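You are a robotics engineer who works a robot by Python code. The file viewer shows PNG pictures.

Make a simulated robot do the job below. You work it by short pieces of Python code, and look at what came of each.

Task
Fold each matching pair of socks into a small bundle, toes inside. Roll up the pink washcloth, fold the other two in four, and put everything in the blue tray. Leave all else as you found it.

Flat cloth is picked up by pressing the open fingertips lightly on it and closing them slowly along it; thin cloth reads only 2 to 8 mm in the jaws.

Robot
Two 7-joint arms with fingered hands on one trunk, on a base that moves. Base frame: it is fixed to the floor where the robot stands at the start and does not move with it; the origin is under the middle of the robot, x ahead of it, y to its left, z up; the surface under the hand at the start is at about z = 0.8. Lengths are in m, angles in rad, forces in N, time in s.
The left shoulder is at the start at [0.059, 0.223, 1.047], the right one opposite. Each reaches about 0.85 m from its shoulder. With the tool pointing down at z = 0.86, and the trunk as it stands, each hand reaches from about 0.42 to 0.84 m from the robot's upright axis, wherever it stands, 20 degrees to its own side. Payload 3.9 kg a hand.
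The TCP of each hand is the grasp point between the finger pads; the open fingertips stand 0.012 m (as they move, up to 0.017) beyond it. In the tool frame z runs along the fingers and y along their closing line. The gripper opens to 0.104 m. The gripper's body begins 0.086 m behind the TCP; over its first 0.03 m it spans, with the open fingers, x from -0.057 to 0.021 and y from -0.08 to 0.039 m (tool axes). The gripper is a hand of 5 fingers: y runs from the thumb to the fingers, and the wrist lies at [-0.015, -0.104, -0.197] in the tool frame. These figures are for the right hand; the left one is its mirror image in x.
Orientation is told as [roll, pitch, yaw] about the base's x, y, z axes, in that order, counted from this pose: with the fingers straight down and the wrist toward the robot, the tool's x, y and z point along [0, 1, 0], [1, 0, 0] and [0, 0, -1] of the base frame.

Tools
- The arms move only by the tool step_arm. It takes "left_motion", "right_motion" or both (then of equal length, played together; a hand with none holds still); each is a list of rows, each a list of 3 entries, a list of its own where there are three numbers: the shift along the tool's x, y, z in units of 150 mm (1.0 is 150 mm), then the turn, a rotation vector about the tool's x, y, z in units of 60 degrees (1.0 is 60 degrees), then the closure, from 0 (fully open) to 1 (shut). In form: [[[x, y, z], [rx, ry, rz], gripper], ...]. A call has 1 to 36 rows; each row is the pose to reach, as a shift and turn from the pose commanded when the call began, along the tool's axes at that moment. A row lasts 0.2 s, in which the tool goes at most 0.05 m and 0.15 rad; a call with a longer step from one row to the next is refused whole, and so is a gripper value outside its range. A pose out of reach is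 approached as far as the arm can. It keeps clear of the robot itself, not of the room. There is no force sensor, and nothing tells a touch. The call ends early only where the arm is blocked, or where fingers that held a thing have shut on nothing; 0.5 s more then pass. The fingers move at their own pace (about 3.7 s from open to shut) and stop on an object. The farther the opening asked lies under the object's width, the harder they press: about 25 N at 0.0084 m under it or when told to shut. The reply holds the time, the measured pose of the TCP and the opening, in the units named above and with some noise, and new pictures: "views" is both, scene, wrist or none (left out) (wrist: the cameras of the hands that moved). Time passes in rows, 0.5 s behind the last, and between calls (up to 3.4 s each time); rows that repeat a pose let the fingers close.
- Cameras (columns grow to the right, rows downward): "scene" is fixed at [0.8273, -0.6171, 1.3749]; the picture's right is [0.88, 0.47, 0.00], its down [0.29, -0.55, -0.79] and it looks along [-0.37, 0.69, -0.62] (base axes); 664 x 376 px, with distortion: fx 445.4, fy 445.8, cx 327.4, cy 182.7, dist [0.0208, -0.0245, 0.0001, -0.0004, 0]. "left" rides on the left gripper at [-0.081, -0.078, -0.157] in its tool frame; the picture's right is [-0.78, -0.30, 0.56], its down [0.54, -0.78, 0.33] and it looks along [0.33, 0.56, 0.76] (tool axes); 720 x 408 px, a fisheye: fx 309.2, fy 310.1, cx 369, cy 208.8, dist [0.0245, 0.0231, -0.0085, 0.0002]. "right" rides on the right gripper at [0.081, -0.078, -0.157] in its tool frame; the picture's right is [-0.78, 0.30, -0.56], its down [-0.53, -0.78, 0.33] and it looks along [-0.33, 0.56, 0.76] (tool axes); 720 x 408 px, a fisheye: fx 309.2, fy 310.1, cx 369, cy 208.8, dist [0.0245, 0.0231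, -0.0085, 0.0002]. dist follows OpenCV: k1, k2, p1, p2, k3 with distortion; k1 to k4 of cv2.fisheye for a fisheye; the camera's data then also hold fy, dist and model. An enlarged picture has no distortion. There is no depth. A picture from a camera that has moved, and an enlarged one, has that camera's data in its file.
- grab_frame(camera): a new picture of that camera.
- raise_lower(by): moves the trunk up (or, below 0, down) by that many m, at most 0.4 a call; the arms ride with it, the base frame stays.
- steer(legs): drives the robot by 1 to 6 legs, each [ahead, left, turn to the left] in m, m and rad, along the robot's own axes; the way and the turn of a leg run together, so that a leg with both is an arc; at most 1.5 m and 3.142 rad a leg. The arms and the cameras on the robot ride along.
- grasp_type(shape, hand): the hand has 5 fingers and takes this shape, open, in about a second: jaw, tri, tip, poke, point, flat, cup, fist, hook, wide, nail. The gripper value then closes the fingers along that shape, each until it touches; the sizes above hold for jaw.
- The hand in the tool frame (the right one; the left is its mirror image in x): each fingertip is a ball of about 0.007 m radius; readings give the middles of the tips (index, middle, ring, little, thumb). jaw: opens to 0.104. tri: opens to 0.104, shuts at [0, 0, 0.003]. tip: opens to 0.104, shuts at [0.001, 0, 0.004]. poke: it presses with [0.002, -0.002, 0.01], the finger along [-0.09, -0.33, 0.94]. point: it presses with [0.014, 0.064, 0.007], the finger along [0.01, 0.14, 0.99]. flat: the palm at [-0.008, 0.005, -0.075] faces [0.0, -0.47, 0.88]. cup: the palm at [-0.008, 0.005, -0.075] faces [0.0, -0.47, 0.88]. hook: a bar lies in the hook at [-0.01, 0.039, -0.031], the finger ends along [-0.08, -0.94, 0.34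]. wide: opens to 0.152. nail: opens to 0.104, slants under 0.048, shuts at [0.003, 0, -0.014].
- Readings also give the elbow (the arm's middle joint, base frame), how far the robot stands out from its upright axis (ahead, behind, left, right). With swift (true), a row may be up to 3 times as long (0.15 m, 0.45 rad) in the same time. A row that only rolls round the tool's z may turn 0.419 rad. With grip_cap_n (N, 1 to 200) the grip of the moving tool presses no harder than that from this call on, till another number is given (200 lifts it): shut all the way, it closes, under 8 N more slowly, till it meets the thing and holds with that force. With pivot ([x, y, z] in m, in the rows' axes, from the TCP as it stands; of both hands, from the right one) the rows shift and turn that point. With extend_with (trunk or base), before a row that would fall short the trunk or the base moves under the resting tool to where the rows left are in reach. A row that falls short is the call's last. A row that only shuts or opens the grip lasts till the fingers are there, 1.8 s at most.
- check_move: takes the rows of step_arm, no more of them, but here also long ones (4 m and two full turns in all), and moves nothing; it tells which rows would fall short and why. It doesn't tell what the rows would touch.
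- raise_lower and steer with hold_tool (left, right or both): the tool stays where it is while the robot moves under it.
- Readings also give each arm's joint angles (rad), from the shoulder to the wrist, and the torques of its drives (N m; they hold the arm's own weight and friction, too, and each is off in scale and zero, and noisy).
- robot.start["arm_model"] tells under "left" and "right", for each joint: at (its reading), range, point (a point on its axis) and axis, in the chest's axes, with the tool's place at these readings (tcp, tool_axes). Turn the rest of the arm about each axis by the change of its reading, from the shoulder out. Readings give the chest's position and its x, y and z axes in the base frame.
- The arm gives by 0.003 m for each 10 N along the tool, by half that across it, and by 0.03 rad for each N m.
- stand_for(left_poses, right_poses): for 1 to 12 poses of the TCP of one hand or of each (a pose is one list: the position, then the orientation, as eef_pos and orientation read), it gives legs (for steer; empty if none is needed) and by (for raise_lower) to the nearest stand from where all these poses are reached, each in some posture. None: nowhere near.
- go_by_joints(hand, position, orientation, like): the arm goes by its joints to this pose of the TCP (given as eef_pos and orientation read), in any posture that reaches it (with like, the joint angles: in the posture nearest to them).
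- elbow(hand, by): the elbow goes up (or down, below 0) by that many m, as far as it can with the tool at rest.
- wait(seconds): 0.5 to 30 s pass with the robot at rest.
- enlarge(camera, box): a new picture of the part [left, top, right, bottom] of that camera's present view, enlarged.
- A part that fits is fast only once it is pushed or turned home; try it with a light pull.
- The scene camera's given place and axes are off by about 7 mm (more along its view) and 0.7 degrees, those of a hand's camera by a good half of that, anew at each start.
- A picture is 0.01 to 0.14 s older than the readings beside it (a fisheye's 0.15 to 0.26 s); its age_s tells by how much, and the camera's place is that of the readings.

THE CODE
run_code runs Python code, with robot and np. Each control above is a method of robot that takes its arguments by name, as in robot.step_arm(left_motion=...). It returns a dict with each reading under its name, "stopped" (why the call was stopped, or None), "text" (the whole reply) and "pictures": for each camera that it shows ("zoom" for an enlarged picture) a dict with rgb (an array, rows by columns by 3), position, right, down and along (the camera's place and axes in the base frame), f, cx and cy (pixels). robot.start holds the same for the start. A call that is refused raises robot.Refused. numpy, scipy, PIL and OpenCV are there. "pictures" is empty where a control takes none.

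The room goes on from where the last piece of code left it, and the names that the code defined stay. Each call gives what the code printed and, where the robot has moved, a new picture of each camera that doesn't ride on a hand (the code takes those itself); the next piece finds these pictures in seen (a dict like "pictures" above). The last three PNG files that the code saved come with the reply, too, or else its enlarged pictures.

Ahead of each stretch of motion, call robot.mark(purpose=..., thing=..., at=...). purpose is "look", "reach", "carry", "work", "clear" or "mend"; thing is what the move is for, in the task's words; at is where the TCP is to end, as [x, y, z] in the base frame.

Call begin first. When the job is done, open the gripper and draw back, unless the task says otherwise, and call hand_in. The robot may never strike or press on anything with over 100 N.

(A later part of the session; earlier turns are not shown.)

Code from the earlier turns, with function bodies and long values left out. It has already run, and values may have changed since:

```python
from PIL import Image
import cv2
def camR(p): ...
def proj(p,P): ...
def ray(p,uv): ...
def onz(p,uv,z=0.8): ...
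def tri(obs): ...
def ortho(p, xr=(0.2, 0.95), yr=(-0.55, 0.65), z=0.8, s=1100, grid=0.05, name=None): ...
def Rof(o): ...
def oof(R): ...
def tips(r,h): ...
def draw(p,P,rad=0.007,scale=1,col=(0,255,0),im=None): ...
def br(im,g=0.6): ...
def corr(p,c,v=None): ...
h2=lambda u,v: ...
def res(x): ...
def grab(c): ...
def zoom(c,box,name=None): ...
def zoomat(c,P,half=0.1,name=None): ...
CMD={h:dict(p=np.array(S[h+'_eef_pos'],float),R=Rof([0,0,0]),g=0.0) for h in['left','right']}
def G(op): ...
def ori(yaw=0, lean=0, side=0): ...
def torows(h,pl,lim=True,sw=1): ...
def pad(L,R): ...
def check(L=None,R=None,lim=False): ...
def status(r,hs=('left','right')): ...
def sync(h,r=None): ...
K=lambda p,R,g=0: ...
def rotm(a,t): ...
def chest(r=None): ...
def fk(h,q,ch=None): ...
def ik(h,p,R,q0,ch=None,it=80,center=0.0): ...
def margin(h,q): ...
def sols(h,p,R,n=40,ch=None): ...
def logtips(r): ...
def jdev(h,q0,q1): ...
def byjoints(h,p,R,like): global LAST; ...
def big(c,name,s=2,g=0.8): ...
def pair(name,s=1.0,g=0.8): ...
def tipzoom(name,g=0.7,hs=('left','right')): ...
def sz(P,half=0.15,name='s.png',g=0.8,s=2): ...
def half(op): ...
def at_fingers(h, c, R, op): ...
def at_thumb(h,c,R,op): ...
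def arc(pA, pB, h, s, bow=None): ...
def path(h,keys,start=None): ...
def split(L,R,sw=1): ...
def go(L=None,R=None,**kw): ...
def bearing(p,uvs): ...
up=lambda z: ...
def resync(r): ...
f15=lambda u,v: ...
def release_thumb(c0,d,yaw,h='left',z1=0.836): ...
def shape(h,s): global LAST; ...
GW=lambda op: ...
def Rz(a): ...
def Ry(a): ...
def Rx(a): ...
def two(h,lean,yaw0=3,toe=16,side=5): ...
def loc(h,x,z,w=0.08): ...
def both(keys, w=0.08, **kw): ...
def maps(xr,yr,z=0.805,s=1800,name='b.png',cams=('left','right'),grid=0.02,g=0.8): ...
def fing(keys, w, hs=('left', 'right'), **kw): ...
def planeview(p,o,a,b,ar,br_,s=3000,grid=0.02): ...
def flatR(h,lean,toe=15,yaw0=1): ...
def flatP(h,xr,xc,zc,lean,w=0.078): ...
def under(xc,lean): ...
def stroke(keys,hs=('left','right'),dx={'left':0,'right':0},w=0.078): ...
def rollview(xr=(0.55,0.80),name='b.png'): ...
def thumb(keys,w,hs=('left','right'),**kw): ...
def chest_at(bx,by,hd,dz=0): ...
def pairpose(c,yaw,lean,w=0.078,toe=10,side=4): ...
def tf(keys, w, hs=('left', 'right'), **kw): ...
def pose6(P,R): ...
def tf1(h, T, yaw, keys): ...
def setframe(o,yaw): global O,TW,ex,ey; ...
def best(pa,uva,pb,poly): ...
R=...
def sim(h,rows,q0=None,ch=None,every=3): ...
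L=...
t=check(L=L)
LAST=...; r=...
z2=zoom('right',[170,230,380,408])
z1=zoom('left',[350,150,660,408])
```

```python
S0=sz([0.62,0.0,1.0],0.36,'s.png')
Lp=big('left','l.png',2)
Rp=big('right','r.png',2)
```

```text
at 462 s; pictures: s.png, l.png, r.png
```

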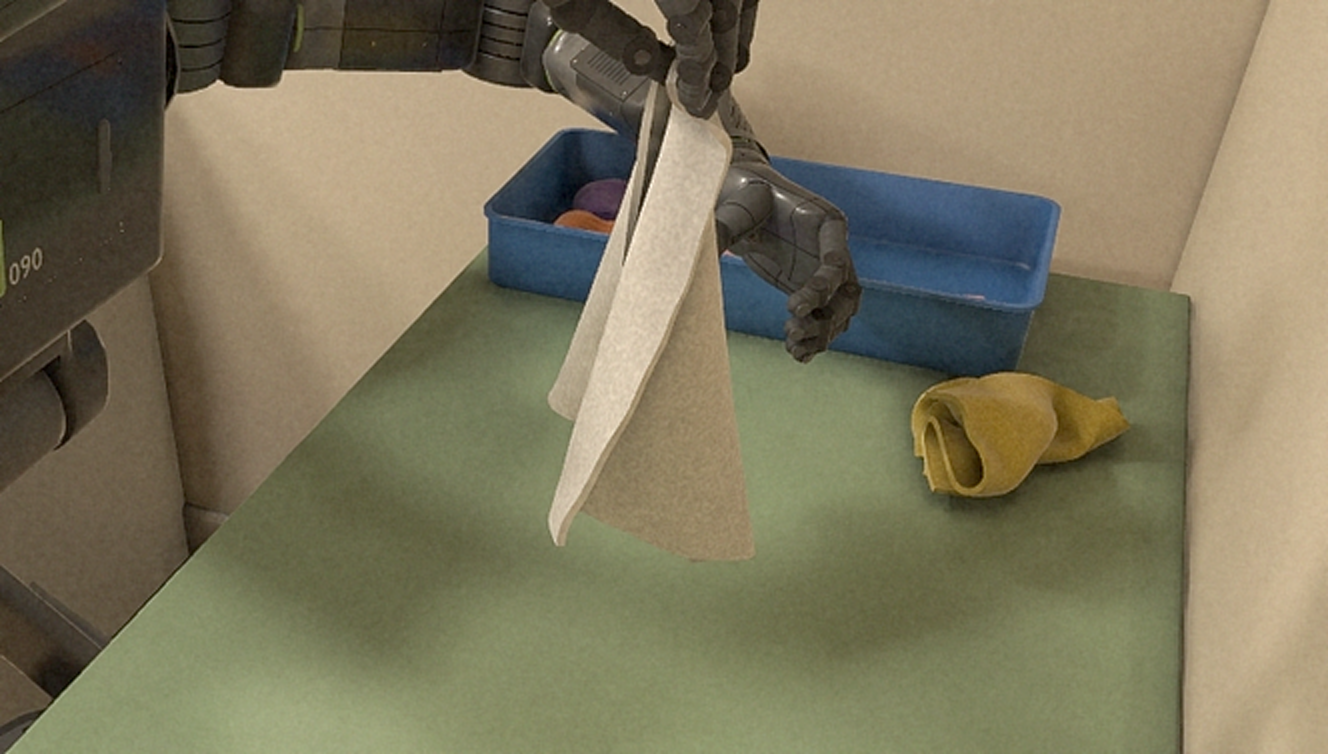

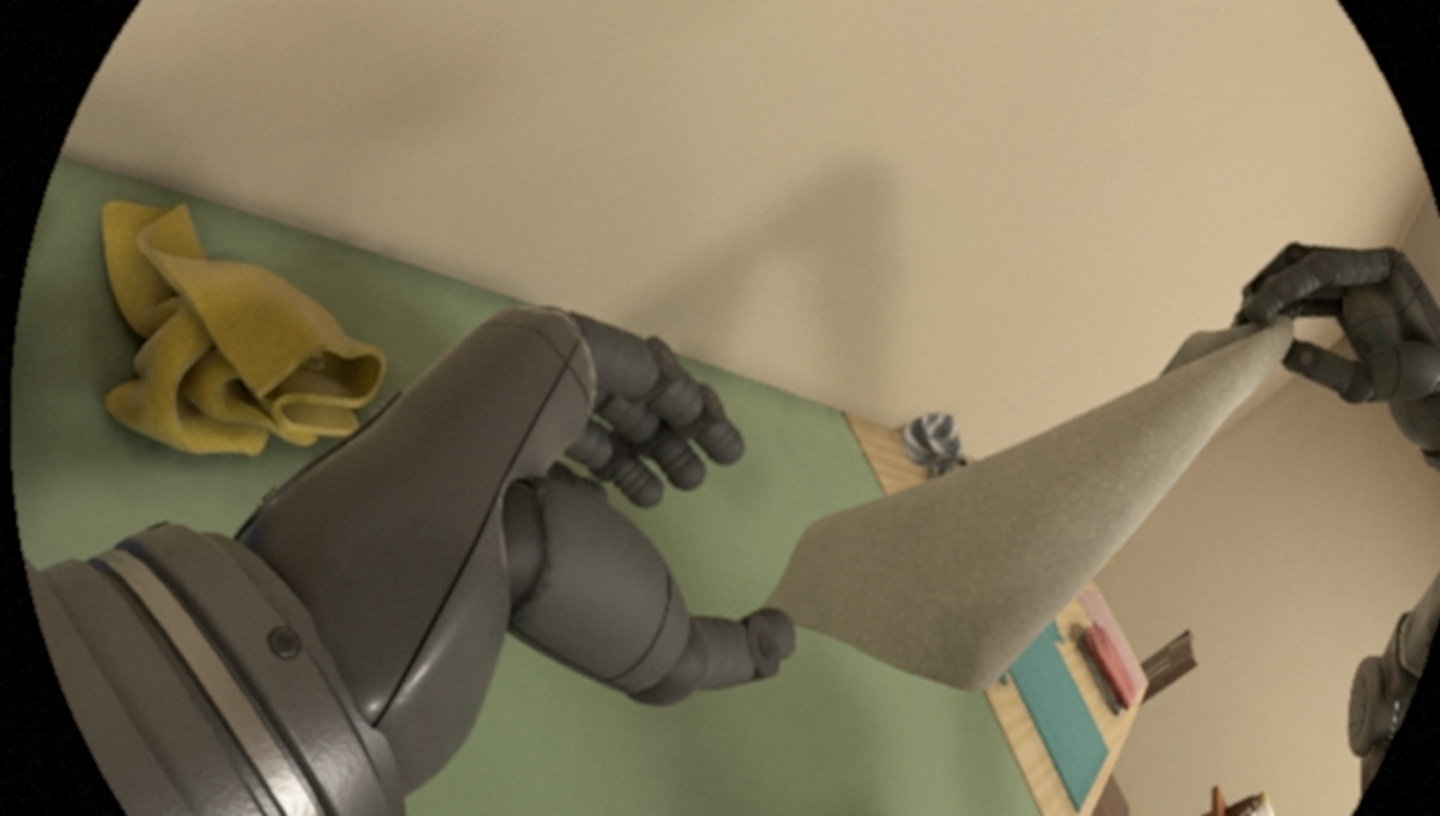

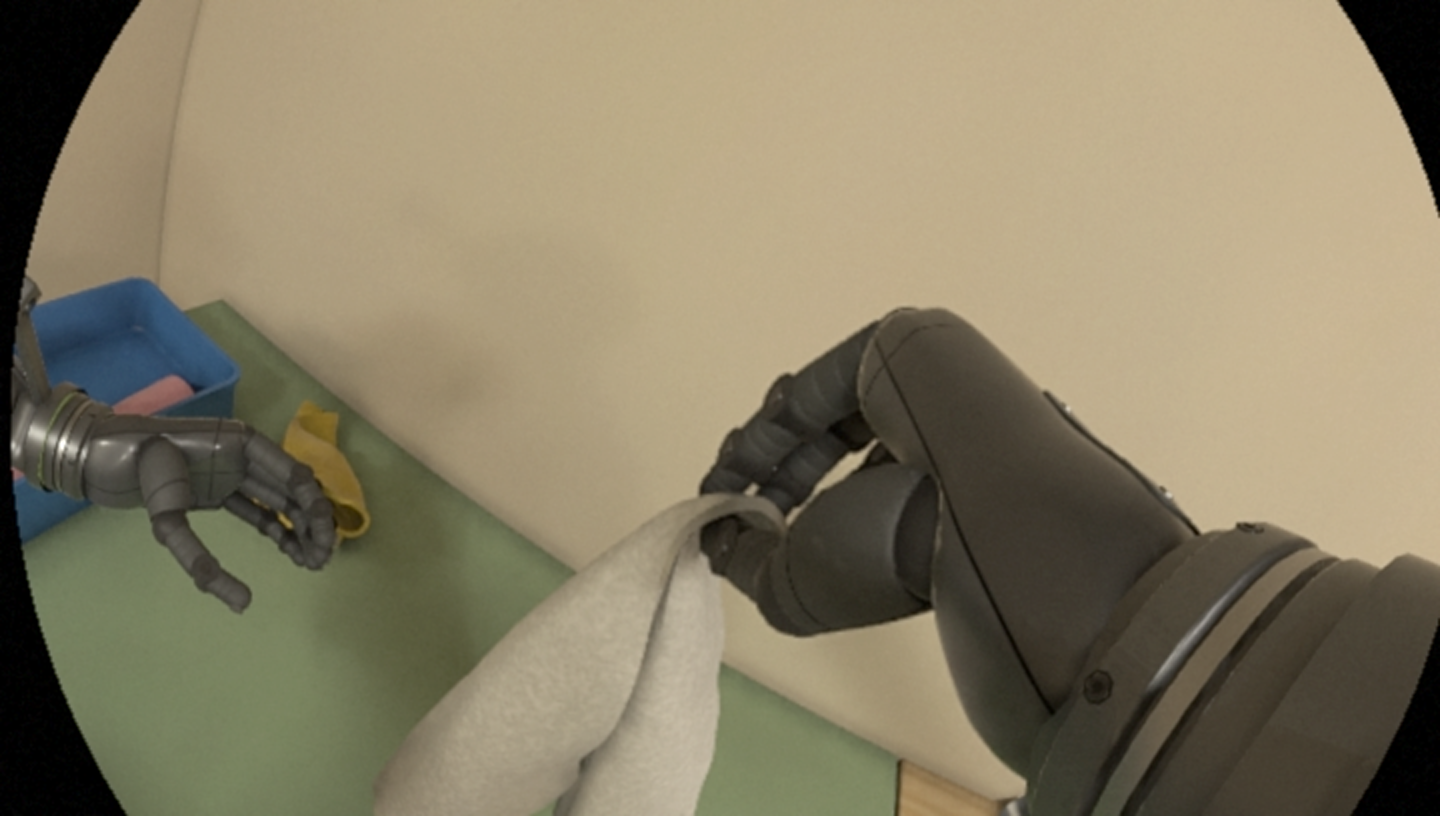

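```python
am=robot.start['arm_model']
for h in ['left','right']:
    print(h,np.round(LAST[h+'_joint angles'],2))
    try: print([np.round(j['range'],2).tolist() for j in am[h]['joints']])
    except Exception as e: print(am[h].keys())
for P,yw in [((0.55,0.0,1.165),105),((0.52,0.02,1.165),120),((0.50,0.02,1.165),135)]:
    rows=path('right',[(16,P,ori(yw,30,12),1)])
    print(P,yw); sim('right',rows,every=8); check(R=rows)
for P,yw,sd in [((0.56,0.08,0.93),-30,-70),((0.56,0.08,0.93),-45,-60),((0.56,0.06,0.93),-60,-55)]:
    rows=path('left',[(12,P,ori(yw,0,sd),0.5)])
    print(P,yw,sd); sim('left',rows,every=12); check(L=rows)
```

```text
left [ 1.43  0.97 -1.32  1.77  2.33 -0.26  0.51]
dict_keys(['at', 'range', 'point', 'axis', 'slides', 'tcp', 'tool_axes'])
right [ 2.35  0.83 -1.56  1.86  1.26 -1.    1.06]
dict_keys(['at', 'range', 'point', 'axis', 'slides', 'tcp', 'tool_axes'])
(0.55, 0.0, 1.165) 105
right 8 e=0.000 [ 2.06  0.84 -1.27  1.55  2.2  -0.98 -0.18] elb [ 0.36 -0.39  1.12] wr [ 0.54 -0.2   1.28] cam [ 0.47 -0.12  1.27]
right 16 e=0.000 [ 1.96  0.47 -1.11  0.97  2.59 -1.68 -0.8 ] elb [ 0.42 -0.29  1.12] wr [ 0.65 -0.16  1.28] cam [ 0.54 -0.16  1.27]
every row is in reach
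right fingertips at the last pose, as now bent (base frame): [[0.539, 0.008, 1.168], [0.557, 0.011, 1.164], [0.574, 0.014, 1.162], [0.59, 0.016, 1.172], [0.549, -0.003, 1.163]]
(0.52, 0.02, 1.165) 120
right 8 e=0.000 [ 2.03  0.8  -1.23  1.51  2.29 -1.05 -0.29] elb [ 0.37 -0.38  1.12] wr [ 0.55 -0.2   1.28] cam [ 0.47 -0.13  1.27]
right 16 e=0.000 [ 1.97  0.33 -1.09  0.87  2.65 -1.85 -0.88] elb [ 0.44 -0.24  1.12] wr [ 0.66 -0.11  1.28] cam [ 0.56 -0.14  1.27]
every row is in reach
right fingertips at the last pose, as now bent (base frame): [[0.508, 0.025, 1.168], [0.524, 0.033, 1.164], [0.54, 0.04, 1.162], [0.555, 0.046, 1.172], [0.52, 0.017, 1.163]]
(0.5, 0.02, 1.165) 135
right 8 e=0.000 [ 2.    0.76 -1.19  1.44  2.38 -1.15 -0.42] elb [ 0.38 -0.37  1.11] wr [ 0.57 -0.2   1.28] cam [ 0.48 -0.14  1.27]
right 16 e=0.026 [ 2.04  0.23 -1.25  0.73  2.84 -1.99 -1.03] elb [ 0.44 -0.21  1.14] wr [ 0.67 -0.07  1.28] cam [ 0.58 -0.12  1.27]
every row is in reach
right fingertips at the last pose, as now bent (base frame): [[0.487, 0.022, 1.168], [0.5, 0.033, 1.164], [0.514, 0.044, 1.162], [0.527, 0.054, 1.172], [0.5, 0.017, 1.163]]
(0.56, 0.08, 0.93) -30 -70
left 12 e=0.000 [ 1.41  0.71 -1.25  1.57  2.37 -0.77  0.23] elb [0.33 0.49 0.96] wr [0.56 0.3  0.98] cam [0.55 0.22 1.06]
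every row is in reach
left fingertips at the last pose, as now bent (base frame): [[0.585, 0.058, 0.934], [0.588, 0.063, 0.918], [0.593, 0.071, 0.905], [0.603, 0.085, 0.894], [0.53, 0.093, 0.929]]
(0.56, 0.08, 0.93) -45 -60
left 12 e=0.000 [ 1.51  0.56 -1.26  1.34  2.36 -1.1   0.06] elb [0.36 0.45 0.98] wr [0.61 0.28 1.02] cam [0.57 0.2  1.08]
every row is in reach
left fingertips at the last pose, as now bent (base frame): [[0.578, 0.052, 0.933], [0.584, 0.058, 0.919], [0.593, 0.065, 0.907], [0.607, 0.078, 0.899], [0.535, 0.101, 0.928]]
(0.56, 0.06, 0.93) -60 -55
left 12 e=0.000 [ 1.57  0.36 -1.26  1.07  2.35 -1.37 -0.14] elb [0.4  0.39 0.99] wr [0.66 0.24 1.03] cam [0.59 0.17 1.09]
every row is in reach
left fingertips at the last pose, as now bent (base frame): [[0.57, 0.028, 0.933], [0.579, 0.033, 0.919], [0.59, 0.038, 0.908], [0.607, 0.047, 0.902], [0.542, 0.087, 0.928]]
at 462 s; pictures: scene
```

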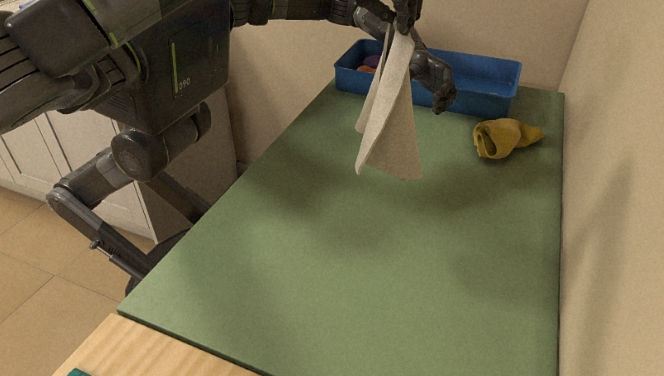

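```python
print(am['right']['range'])
for nm,uv in [('B',(560,545)),('BCbend',(580,512)),('C',(753,557)),('C2',(697,561)),('Dlobe',(550,400)),('edge1',(730,150)),('edge2',(690,290)),('edge3',(640,400))]:
    d=ray(S0,np.array(uv)/2)[0]
    print(nm,[ (S0['position']+d*(z-S0['position'][2])/d[2]).round(3).tolist() for z in ((0.84,0.88,0.90,0.92,0.94) if 'edge' not in nm else (0.98,1.02,1.06,1.1,1.14))])
z=zoom('right',[180,230,420,408]); Image.fromarray(cv2.resize(br(z['rgb'],0.8),None,fx=1.5,fy=1.5,interpolation=cv2.INTER_CUBIC)).save('r.png')
S1=sz([0.60,-0.03,0.97],0.17,'s.png')
```

```text
[[-1.15192, 2.96706], [-0.40143, 2.56563], [-2.56563, 2.56563], [0.03491, 2.51327], [-2.86234, 2.86234], [-2.00713, 2.00713], [-3.00197, 3.00197]]
B [[0.553, 0.028, 0.84], [0.573, -0.02, 0.88], [0.583, -0.044, 0.9], [0.593, -0.069, 0.92], [0.604, -0.093, 0.94]]
BCbend [[0.55, 0.067, 0.84], [0.57, 0.015, 0.88], [0.581, -0.01, 0.9], [0.591, -0.036, 0.92], [0.601, -0.062, 0.94]]
C [[0.665, 0.072, 0.84], [0.677, 0.02, 0.88], [0.683, -0.005, 0.9], [0.689, -0.031, 0.92], [0.695, -0.057, 0.94]]
C2 [[0.636, 0.052, 0.84], [0.65, 0.002, 0.88], [0.657, -0.023, 0.9], [0.664, -0.048, 0.92], [0.671, -0.073, 0.94]]
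Dlobe [[0.474, 0.185, 0.84], [0.5, 0.124, 0.88], [0.513, 0.094, 0.9], [0.526, 0.064, 0.92], [0.539, 0.034, 0.94]]
edge1 [[0.536, 0.355, 0.98], [0.566, 0.256, 1.02], [0.595, 0.156, 1.06], [0.624, 0.057, 1.1], [0.654, -0.043, 1.14]]
edge2 [[0.588, 0.13, 0.98], [0.612, 0.053, 1.02], [0.636, -0.023, 1.06], [0.66, -0.099, 1.1], [0.684, -0.175, 1.14]]
edge3 [[0.609, -0.004, 0.98], [0.631, -0.066, 1.02], [0.653, -0.129, 1.06], [0.674, -0.191, 1.1], [0.696, -0.254, 1.14]]
at 462 s; pictures: r.png, s.png
```

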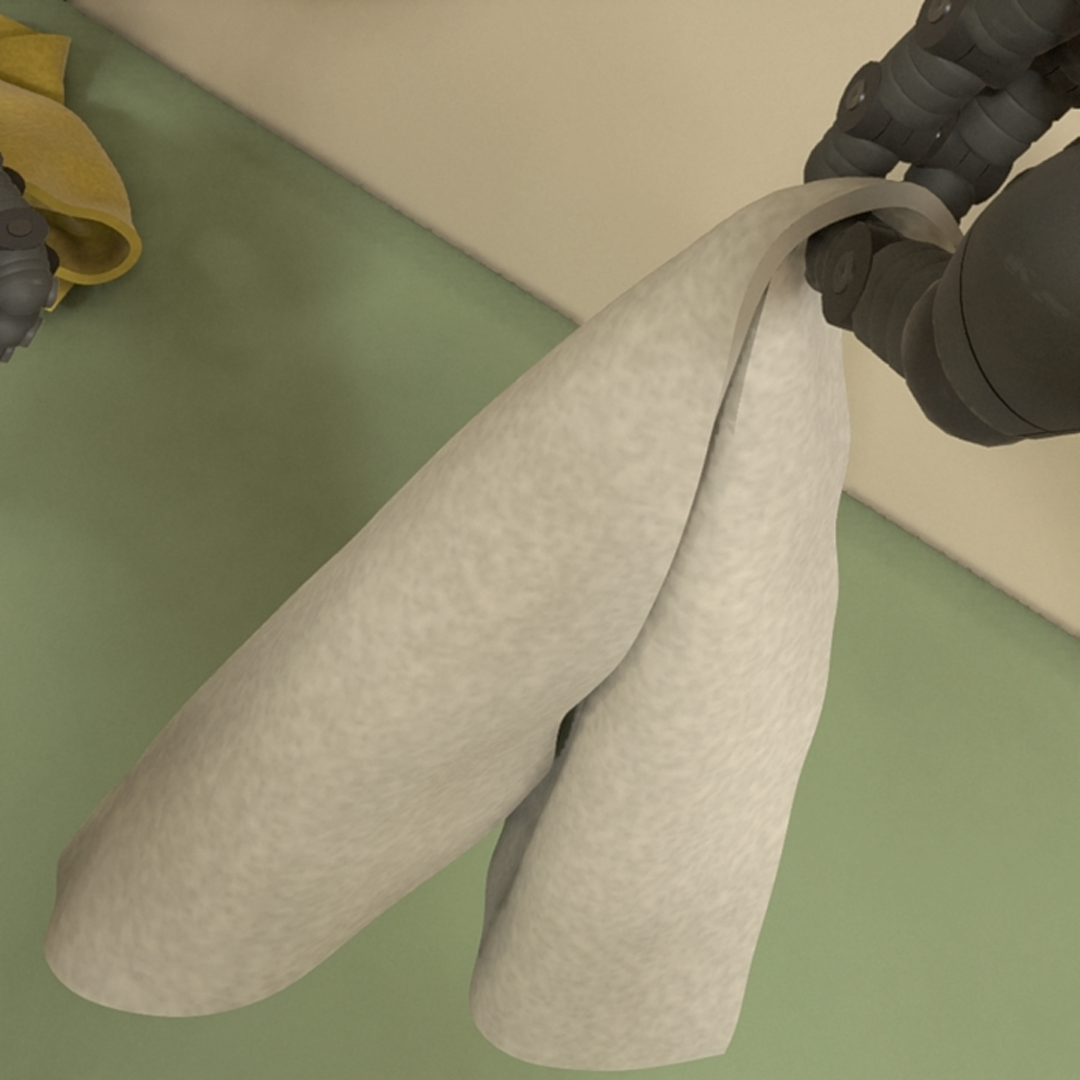

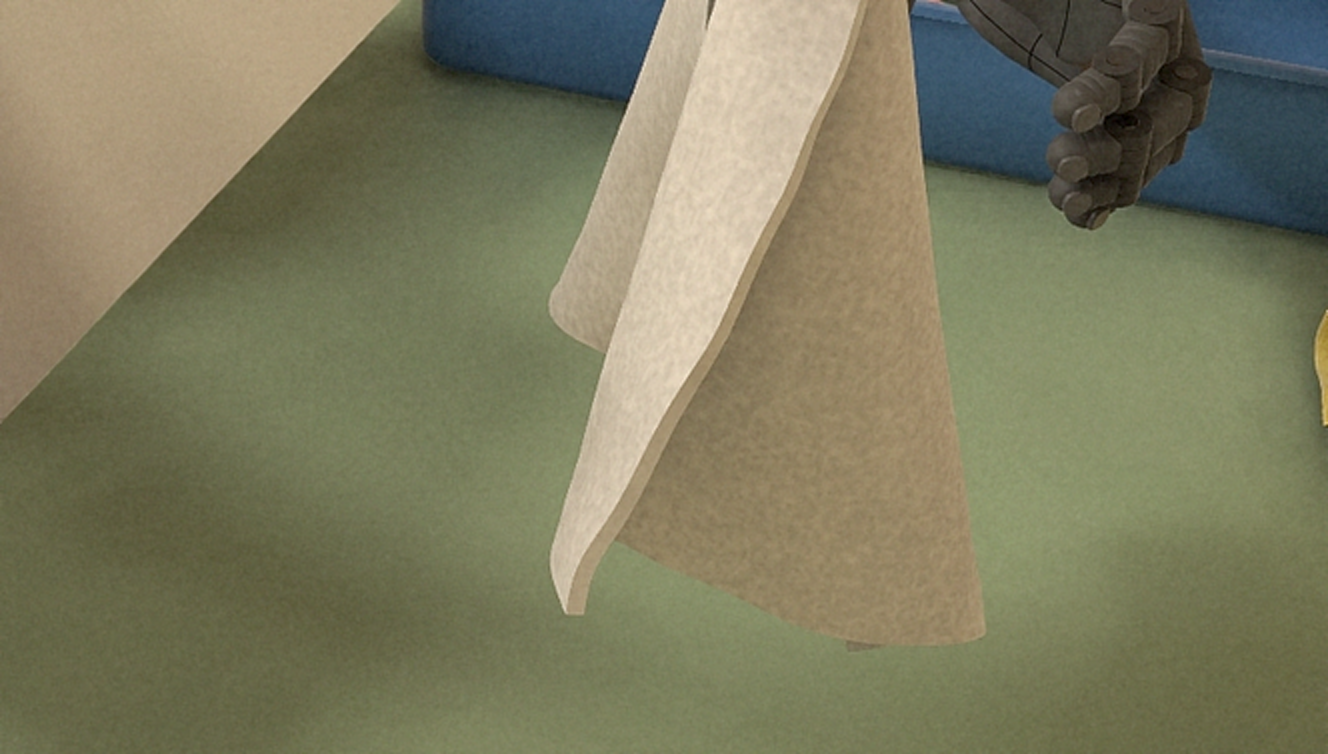

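```python
B,e=tri([(z,np.array((725,1052))/1.5),(S1,np.array((566,612))/2)]); print(B.round(3),e)
for uv in [(650,1067),(570,1064),(500,1040),(473,990)]:
    print(uv,[onz(z,np.array([uv])/1.5,zz)[0].round(3).tolist() for zz in (B[2],B[2]-0.015,B[2]-0.03)])
for uv in [(745,960),(780,850),(810,740),(832,640)]:
    X=best(z,np.array(uv)/1.5,S1,np.array([(566,612),(580,555),(620,500),(670,410),(720,320),(780,195),(825,85),(860,0)])/2); print(uv,X)
```

```text
[ 0.61  -0.114  0.957] [np.float64(7.167970965153146e-05), np.float64(7.167970965150904e-05)]
(650, 1067) [[0.599, -0.098, 0.957], [0.605, -0.101, 0.942], [0.612, -0.105, 0.927]]
(570, 1064) [[0.59, -0.08, 0.957], [0.596, -0.083, 0.942], [0.602, -0.086, 0.927]]
(500, 1040) [[0.586, -0.064, 0.957], [0.592, -0.066, 0.942], [0.598, -0.067, 0.927]]
(473, 990) [[0.59, -0.053, 0.957], [0.596, -0.054, 0.942], [0.602, -0.055, 0.927]]
(745, 960) (np.float64(1.1430424625653314e-06), array([ 0.61635511, -0.10381948,  0.98166552]))
(780, 850) (np.float64(2.059160280135603e-05), array([ 0.62592877, -0.09539593,  1.00809183]))
(810, 740) (np.float64(2.7862758635063347e-05), array([ 0.63451023, -0.08596202,  1.03420676]))
(832, 640) (np.float64(1.622062860266992e-05), array([ 0.6408088 , -0.07626755,  1.05804808]))
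at 462 s; pictures: none, as the robot has not moved
```

```python
PR=np.array([0.505,0.04,1.165]); rot=Rz(100)
Bn=PR+rot@(B-CMD['right']['p']); n=rot@np.array([-0.85,-0.36,0.385]); e1=rot@np.array([0.015,0.019,0.051]); e1/=np.linalg.norm(e1); e2=rot@np.array([-0.017,0.032,-0.012]); e2/=np.linalg.norm(e2)
RL=ori(-55,18,-60); print(Bn.round(3),RL.T@n,RL.T@e1,RL.T@e2)
pin=Bn+0.021*(e1+e2); pre=pin-0.075*RL[:,2]
Rr=path('right',[(16,PR,ori(115,30,12),1),(18,None,None,1)])
Lr=path('left',[(8,(0.635,0.16,0.975),ori(-25,8,-72),G(0.05)),(18,pre,RL,G(0.05))])
print(pin.round(3),pre.round(3))
sim('left',Lr,every=6); sim('right',Rr,every=6)
sim('left',[(pin,RL,0)],every=1)
r=check(L=Lr,R=Rr)
if 'every row' in r['text']:
    robot.mark(purpose='reach',thing='beige washcloth, second corner',at=list(map(float,pre)))
    r=go(L=Lr,R=Rr)
    S1=sz([0.56,0.04,1.0],0.3,'s.png'); Lp=big('left','l.png',2)
```

```text
[0.59  0.04  0.957] [-0.08670101  0.99632517 -0.01200402] [-0.94295127 -0.0851342  -0.32186187] [-0.20186884 -0.05022019  0.97812418]
[0.566 0.032 0.969] [0.613 0.079 1.005]
left 6 e=0.000 [ 1.36  0.75 -1.08  1.38  2.46 -0.81  0.12] elb [0.32 0.5  0.96] wr [0.59 0.38 1.  ] cam [0.59 0.31 1.08]
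left 12 e=0.000 [ 1.46  0.54 -1.05  1.08  2.48 -1.17 -0.12] elb [0.36 0.44 0.97] wr [0.65 0.35 1.02] cam [0.61 0.29 1.1 ]
left 18 e=0.000 [ 1.58  0.3  -1.06  0.83  2.47 -1.42 -0.32] elb [0.4  0.37 1.  ] wr [0.69 0.28 1.05] cam [0.62 0.23 1.12]
right 6 e=0.000 [ 2.13  0.87 -1.34  1.69  2.03 -0.86  0.08] elb [ 0.35 -0.4   1.13] wr [ 0.51 -0.18  1.28] cam [ 0.45 -0.09  1.27]
right 12 e=0.000 [ 1.96  0.64 -1.13  1.4   2.48 -1.27 -0.53] elb [ 0.4  -0.34  1.11] wr [ 0.58 -0.15  1.28] cam [ 0.47 -0.12  1.27]
right 18 e=0.000 [ 1.95  0.39 -1.08  1.06  2.63 -1.68 -0.79] elb [ 0.43 -0.26  1.11] wr [ 0.63 -0.1   1.28] cam [ 0.53 -0.12  1.27]
left 1 e=0.000 [ 1.43  0.36 -1.05  1.17  2.39 -1.21 -0.23] elb [0.39 0.39 0.96] wr [0.64 0.24 1.02] cam [0.58 0.19 1.09]
every row is in reach
left fingertips at the last pose, as now bent (base frame): [[0.624, 0.05, 1.018], [0.634, 0.051, 1.004], [0.646, 0.054, 0.993], [0.663, 0.062, 0.986], [0.593, 0.102, 0.994]]
right fingertips at the last pose, as now bent (base frame): [[0.493, 0.046, 1.168], [0.51, 0.053, 1.164], [0.526, 0.058, 1.162], [0.542, 0.063, 1.172], [0.504, 0.037, 1.163]]
left [0.6138 0.0778 1.0053] err mm [ 0.9 -1.1  0.2] rot [-0.004  0.002 -0.003] open 0.0484 q [ 1.56  0.3  -1.    0.84  2.41 -1.44 -0.3 ] tq [16.99, 1.32, 5.24, 2.45, 1.06, 0.37, -0.04]
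right [0.5044 0.0399 1.1653] err mm [-0.6 -0.1  0.3] rot [ 0.001  0.002 -0.004] open 0.0053 q [ 1.91  0.38 -0.99  1.08  2.57 -1.69 -0.74] tq [17.11, 0.31, 5.9, 1.16, 0.98, 0.71, 0.01]
t 466.4 stopped None chest [0.0731, 0.0456, 1.0502]
at 467 s; pictures: scene, s.png, l.png
```

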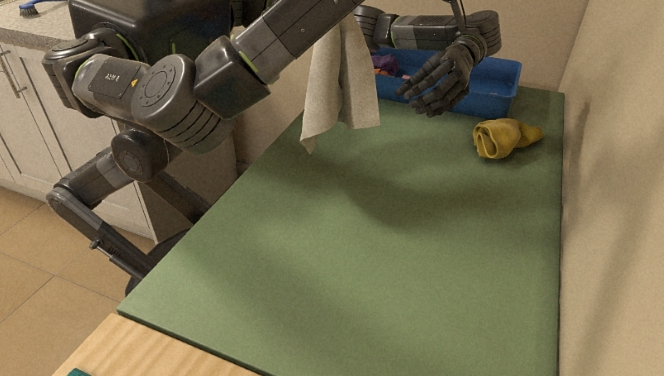

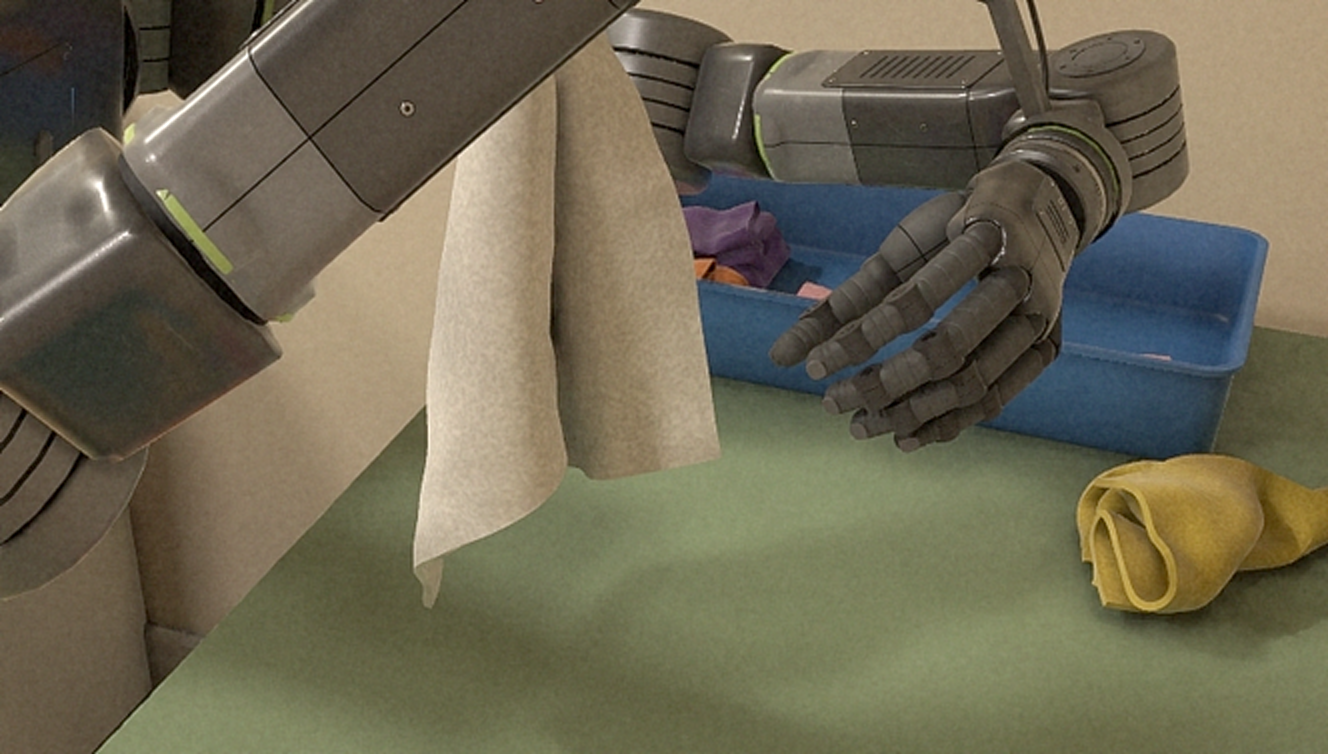

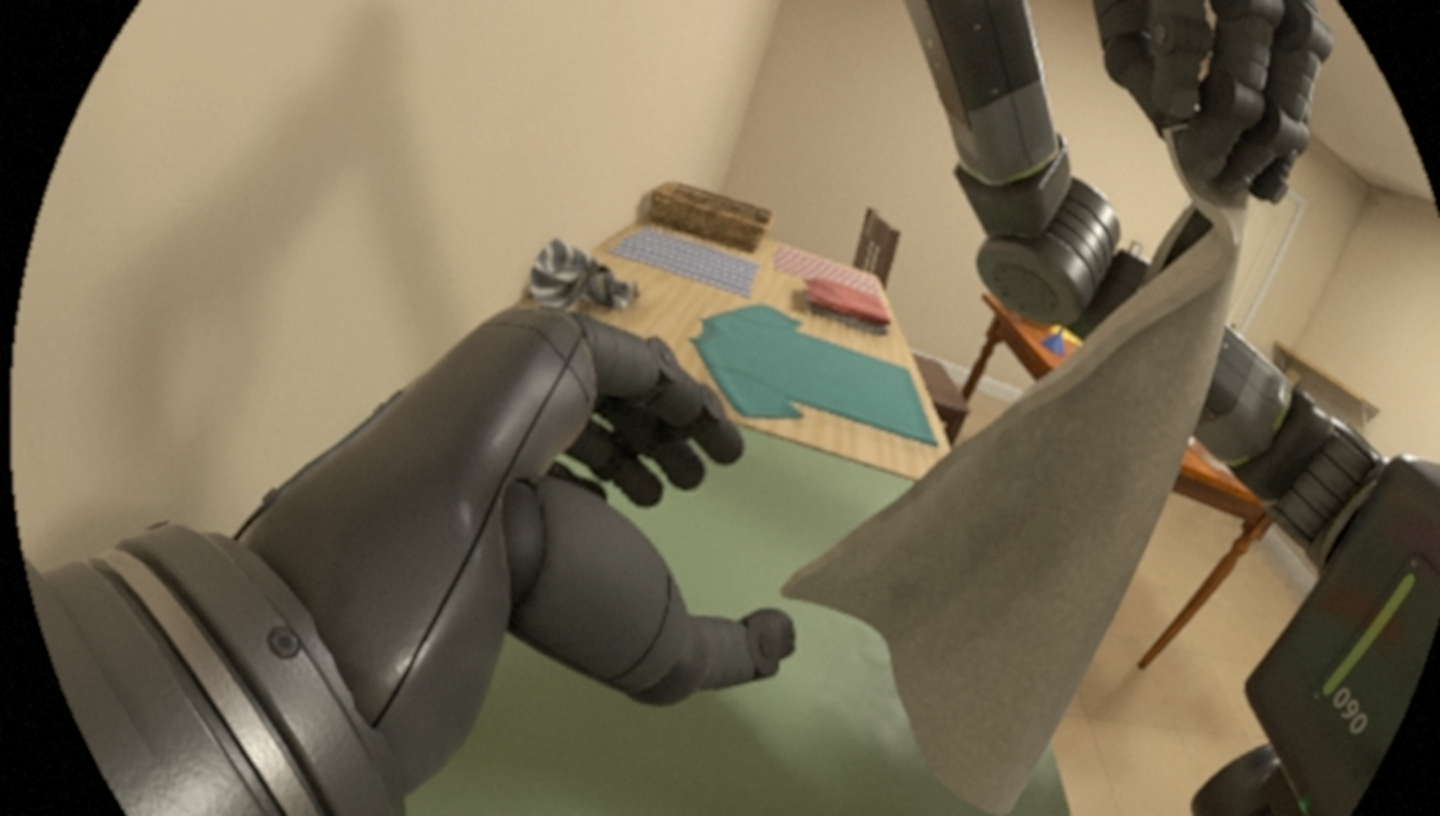

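```python
Rp=big('right','r.png',2)
B2,e=tri([(Lp,np.array((782,592))/2),(S1,np.array((720,457))/2)]); print(B2.round(3),e, proj(Rp,B2)*2)
for uv in [(820,603),(860,616),(885,635)]:
    print(uv,best(Lp,np.array(uv)/2,S1,np.array([(720,457),(660,470),(595,480),(570,465)])/2))
for uv in [(830,550),(880,510),(950,455)]:
    print(uv,best(Lp,np.array(uv)/2,S1,np.array([(720,457),(708,360),(690,240),(660,150)])/2))
print(Bn,pin)
```

```text
[0.586 0.047 0.963] [np.float64(0.0009044520721227886), np.float64(0.0009044520721227254)] [674.266887   871.23196497]
(820, 603) (np.float64(6.565481363165708e-05), array([0.56949239, 0.04042031, 0.9574977 ]))
(860, 616) (np.float64(8.624956337054936e-05), array([0.54897963, 0.03328825, 0.95108393]))
(885, 635) (np.float64(0.00010593107361750253), array([0.53410844, 0.03311185, 0.94463613]))
(830, 550) (np.float64(3.375753918671042e-05), array([0.57826259, 0.04951117, 0.99125236]))
(880, 510) (np.float64(2.812973592808535e-05), array([0.5701763 , 0.05479896, 1.01746892]))
(950, 455) (np.float64(0.0001550833505846053), array([0.55992531, 0.06161373, 1.0484006 ]))
[0.59002156 0.04011779 0.95710177] [0.56637866 0.03211779 0.9694712 ]
at 471 s; pictures: r.png
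```

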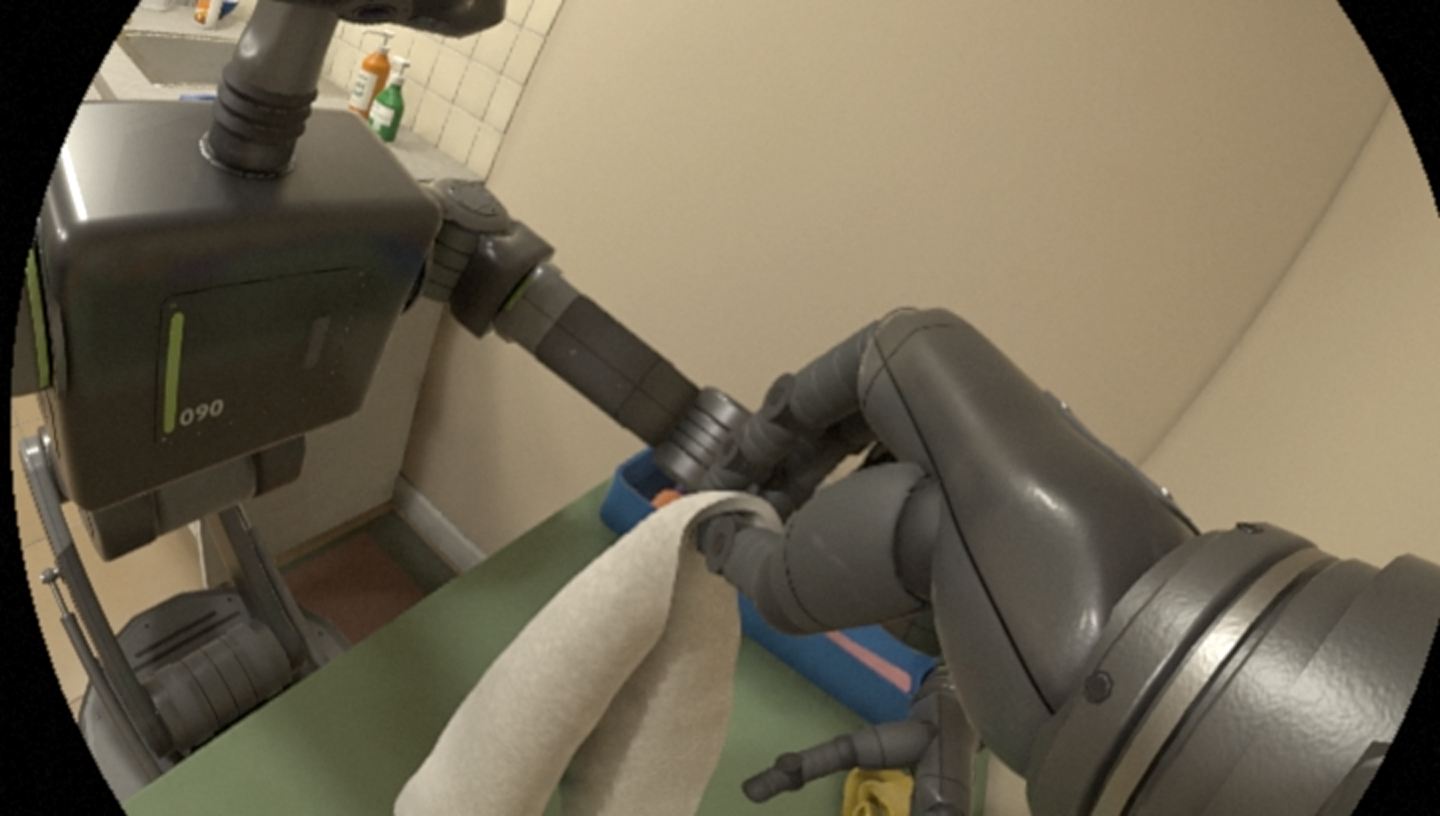

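```python
e1=np.array([-0.28,0.137,0.95]); e2=np.array([-0.9,-0.335,-0.29])
RL=ori(-61,14,-60); pin=B2+0.020*e1+0.021*e2-RL@np.array([0,0,0.003])
print(pin.round(3),RL.T@(B2-pin),RL.T@e1,RL.T@e2)
Lr=path('left',[(6,pin,RL,G(0.042)),(7,None,None,G(0.03))])+[K(pin,RL,1)]
robot.mark(purpose='reach',thing='beige washcloth, second corner',at=list(map(float,pin)))
r=go(L=Lr,grip_cap_n=15)
S1=sz([0.56,0.04,1.0],0.2,'s.png'); Lp=big('left','l.png',2)
```

```text
[0.564 0.044 0.977] [ 0.02430501  0.00475689 -0.01011501] [-0.94106753 -0.01815228 -0.33724087] [-0.26112662 -0.20923086  0.94570626]
left [0.5644 0.0428 0.9771] err mm [ 0.6 -1.1  0.1] rot [-0.006 -0.001  0.003] open 0.0 q [ 1.49  0.32 -1.06  1.06  2.41 -1.37 -0.23] tq [16.43, 0.99, 5.98, 2.05, 0.94, 0.36, 0.0]
t 475.0 stopped None chest [0.073, 0.0455, 1.0502]
at 476 s; pictures: scene, s.png, l.png
```

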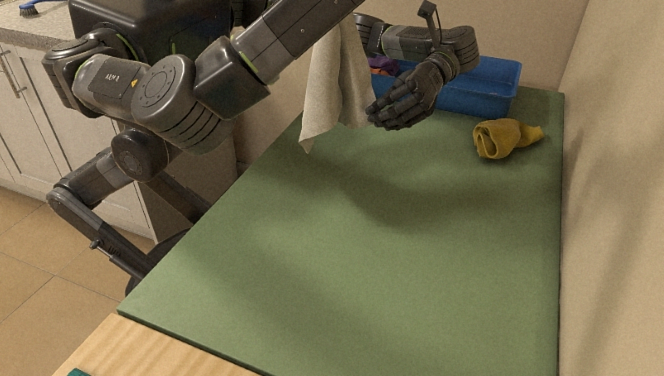

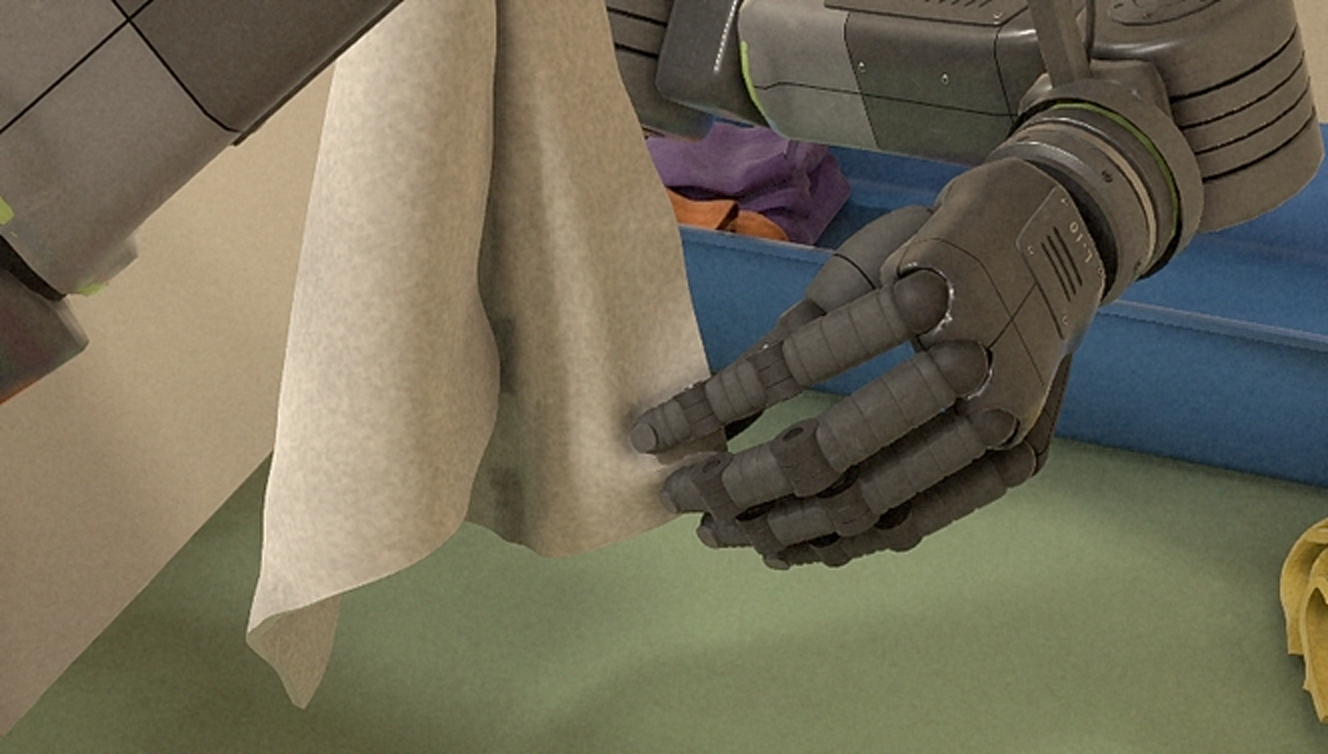

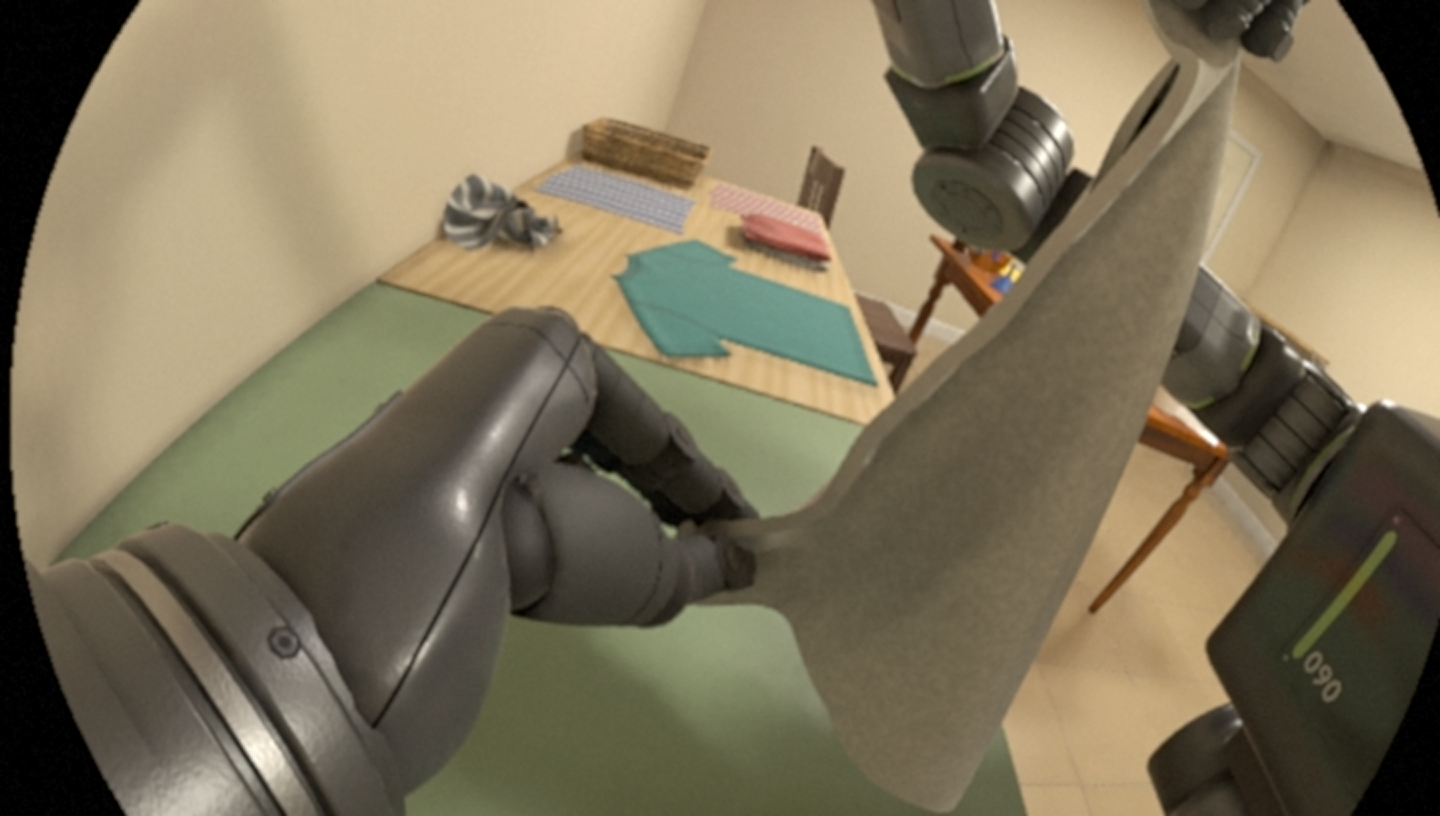

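```python
zl=zoom('left',[300,220,430,350],'l.png'); S2=sz(pin,0.07,'s.png')
zr=zoomat('right',pin,0.06,'r.png')
print(r['text'][:1500])
```

```text
clock: 475.0
left_eef_pos: [0.5644, 0.0428, 0.9771]
left_orientation: [-1.049, -0.25, -1.061]
left_opening: 0.0
left_shape: jaw
left_fingertips: [[-0.0098, 0.0031, 0.0036], [0.011, 0.0035, 0.0051], [0.027, 0.0001, 0.0009], [0.0426, 0.0014, -0.0123], [0.0001, -0.0068, 0.0034]]
left_joint angles: [1.494, 0.318, -1.061, 1.056, 2.407, -1.37, -0.229]
left_joint torques: [16.43, 0.99, 5.98, 2.05, 0.94, 0.36, 0.0]
left_elbow: [0.396, 0.377, 0.974]
right_eef_pos: [0.5045, 0.0398, 1.1651]
right_orientation: [0.211, -0.525, 2.002]
right_opening: 0.0053
right_shape: jaw
right_fingertips: [[0.0065, 0.0117, 0.0039], [-0.0111, 0.008, 0.0018], [-0.0277, 0.0055, -0.0009], [-0.0419, 0.008, -0.0109], [0.0028, -0.003, 0.0008]]
right_joint angles: [1.908, 0.38, -0.993, 1.079, 2.566, -1.688, -0.742]
right_joint torques: [17.56, 0.07, 5.72, 1.05, 1.07, 0.76, -0.01]
right_elbow: [0.435, -0.259, 1.104]
left joints allow a turn about the tool's z of: [0.698, -2.094]
trunk travel left (down, up): [-0.169, 0.222]
robot x, y, heading: [0.047, 0.0467, 0.068]
stands out: [0.68, 0.42, 0.39, 0.41]
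chest position: [0.073, 0.0455, 1.0502]
chest axes: [[0.9816, 0.0673, -0.1789], [-0.0684, 0.9977, 0.0002], [0.1785, 0.012, 0.9839]]
at 477 s; pictures: l.png, s.png, r.png
```

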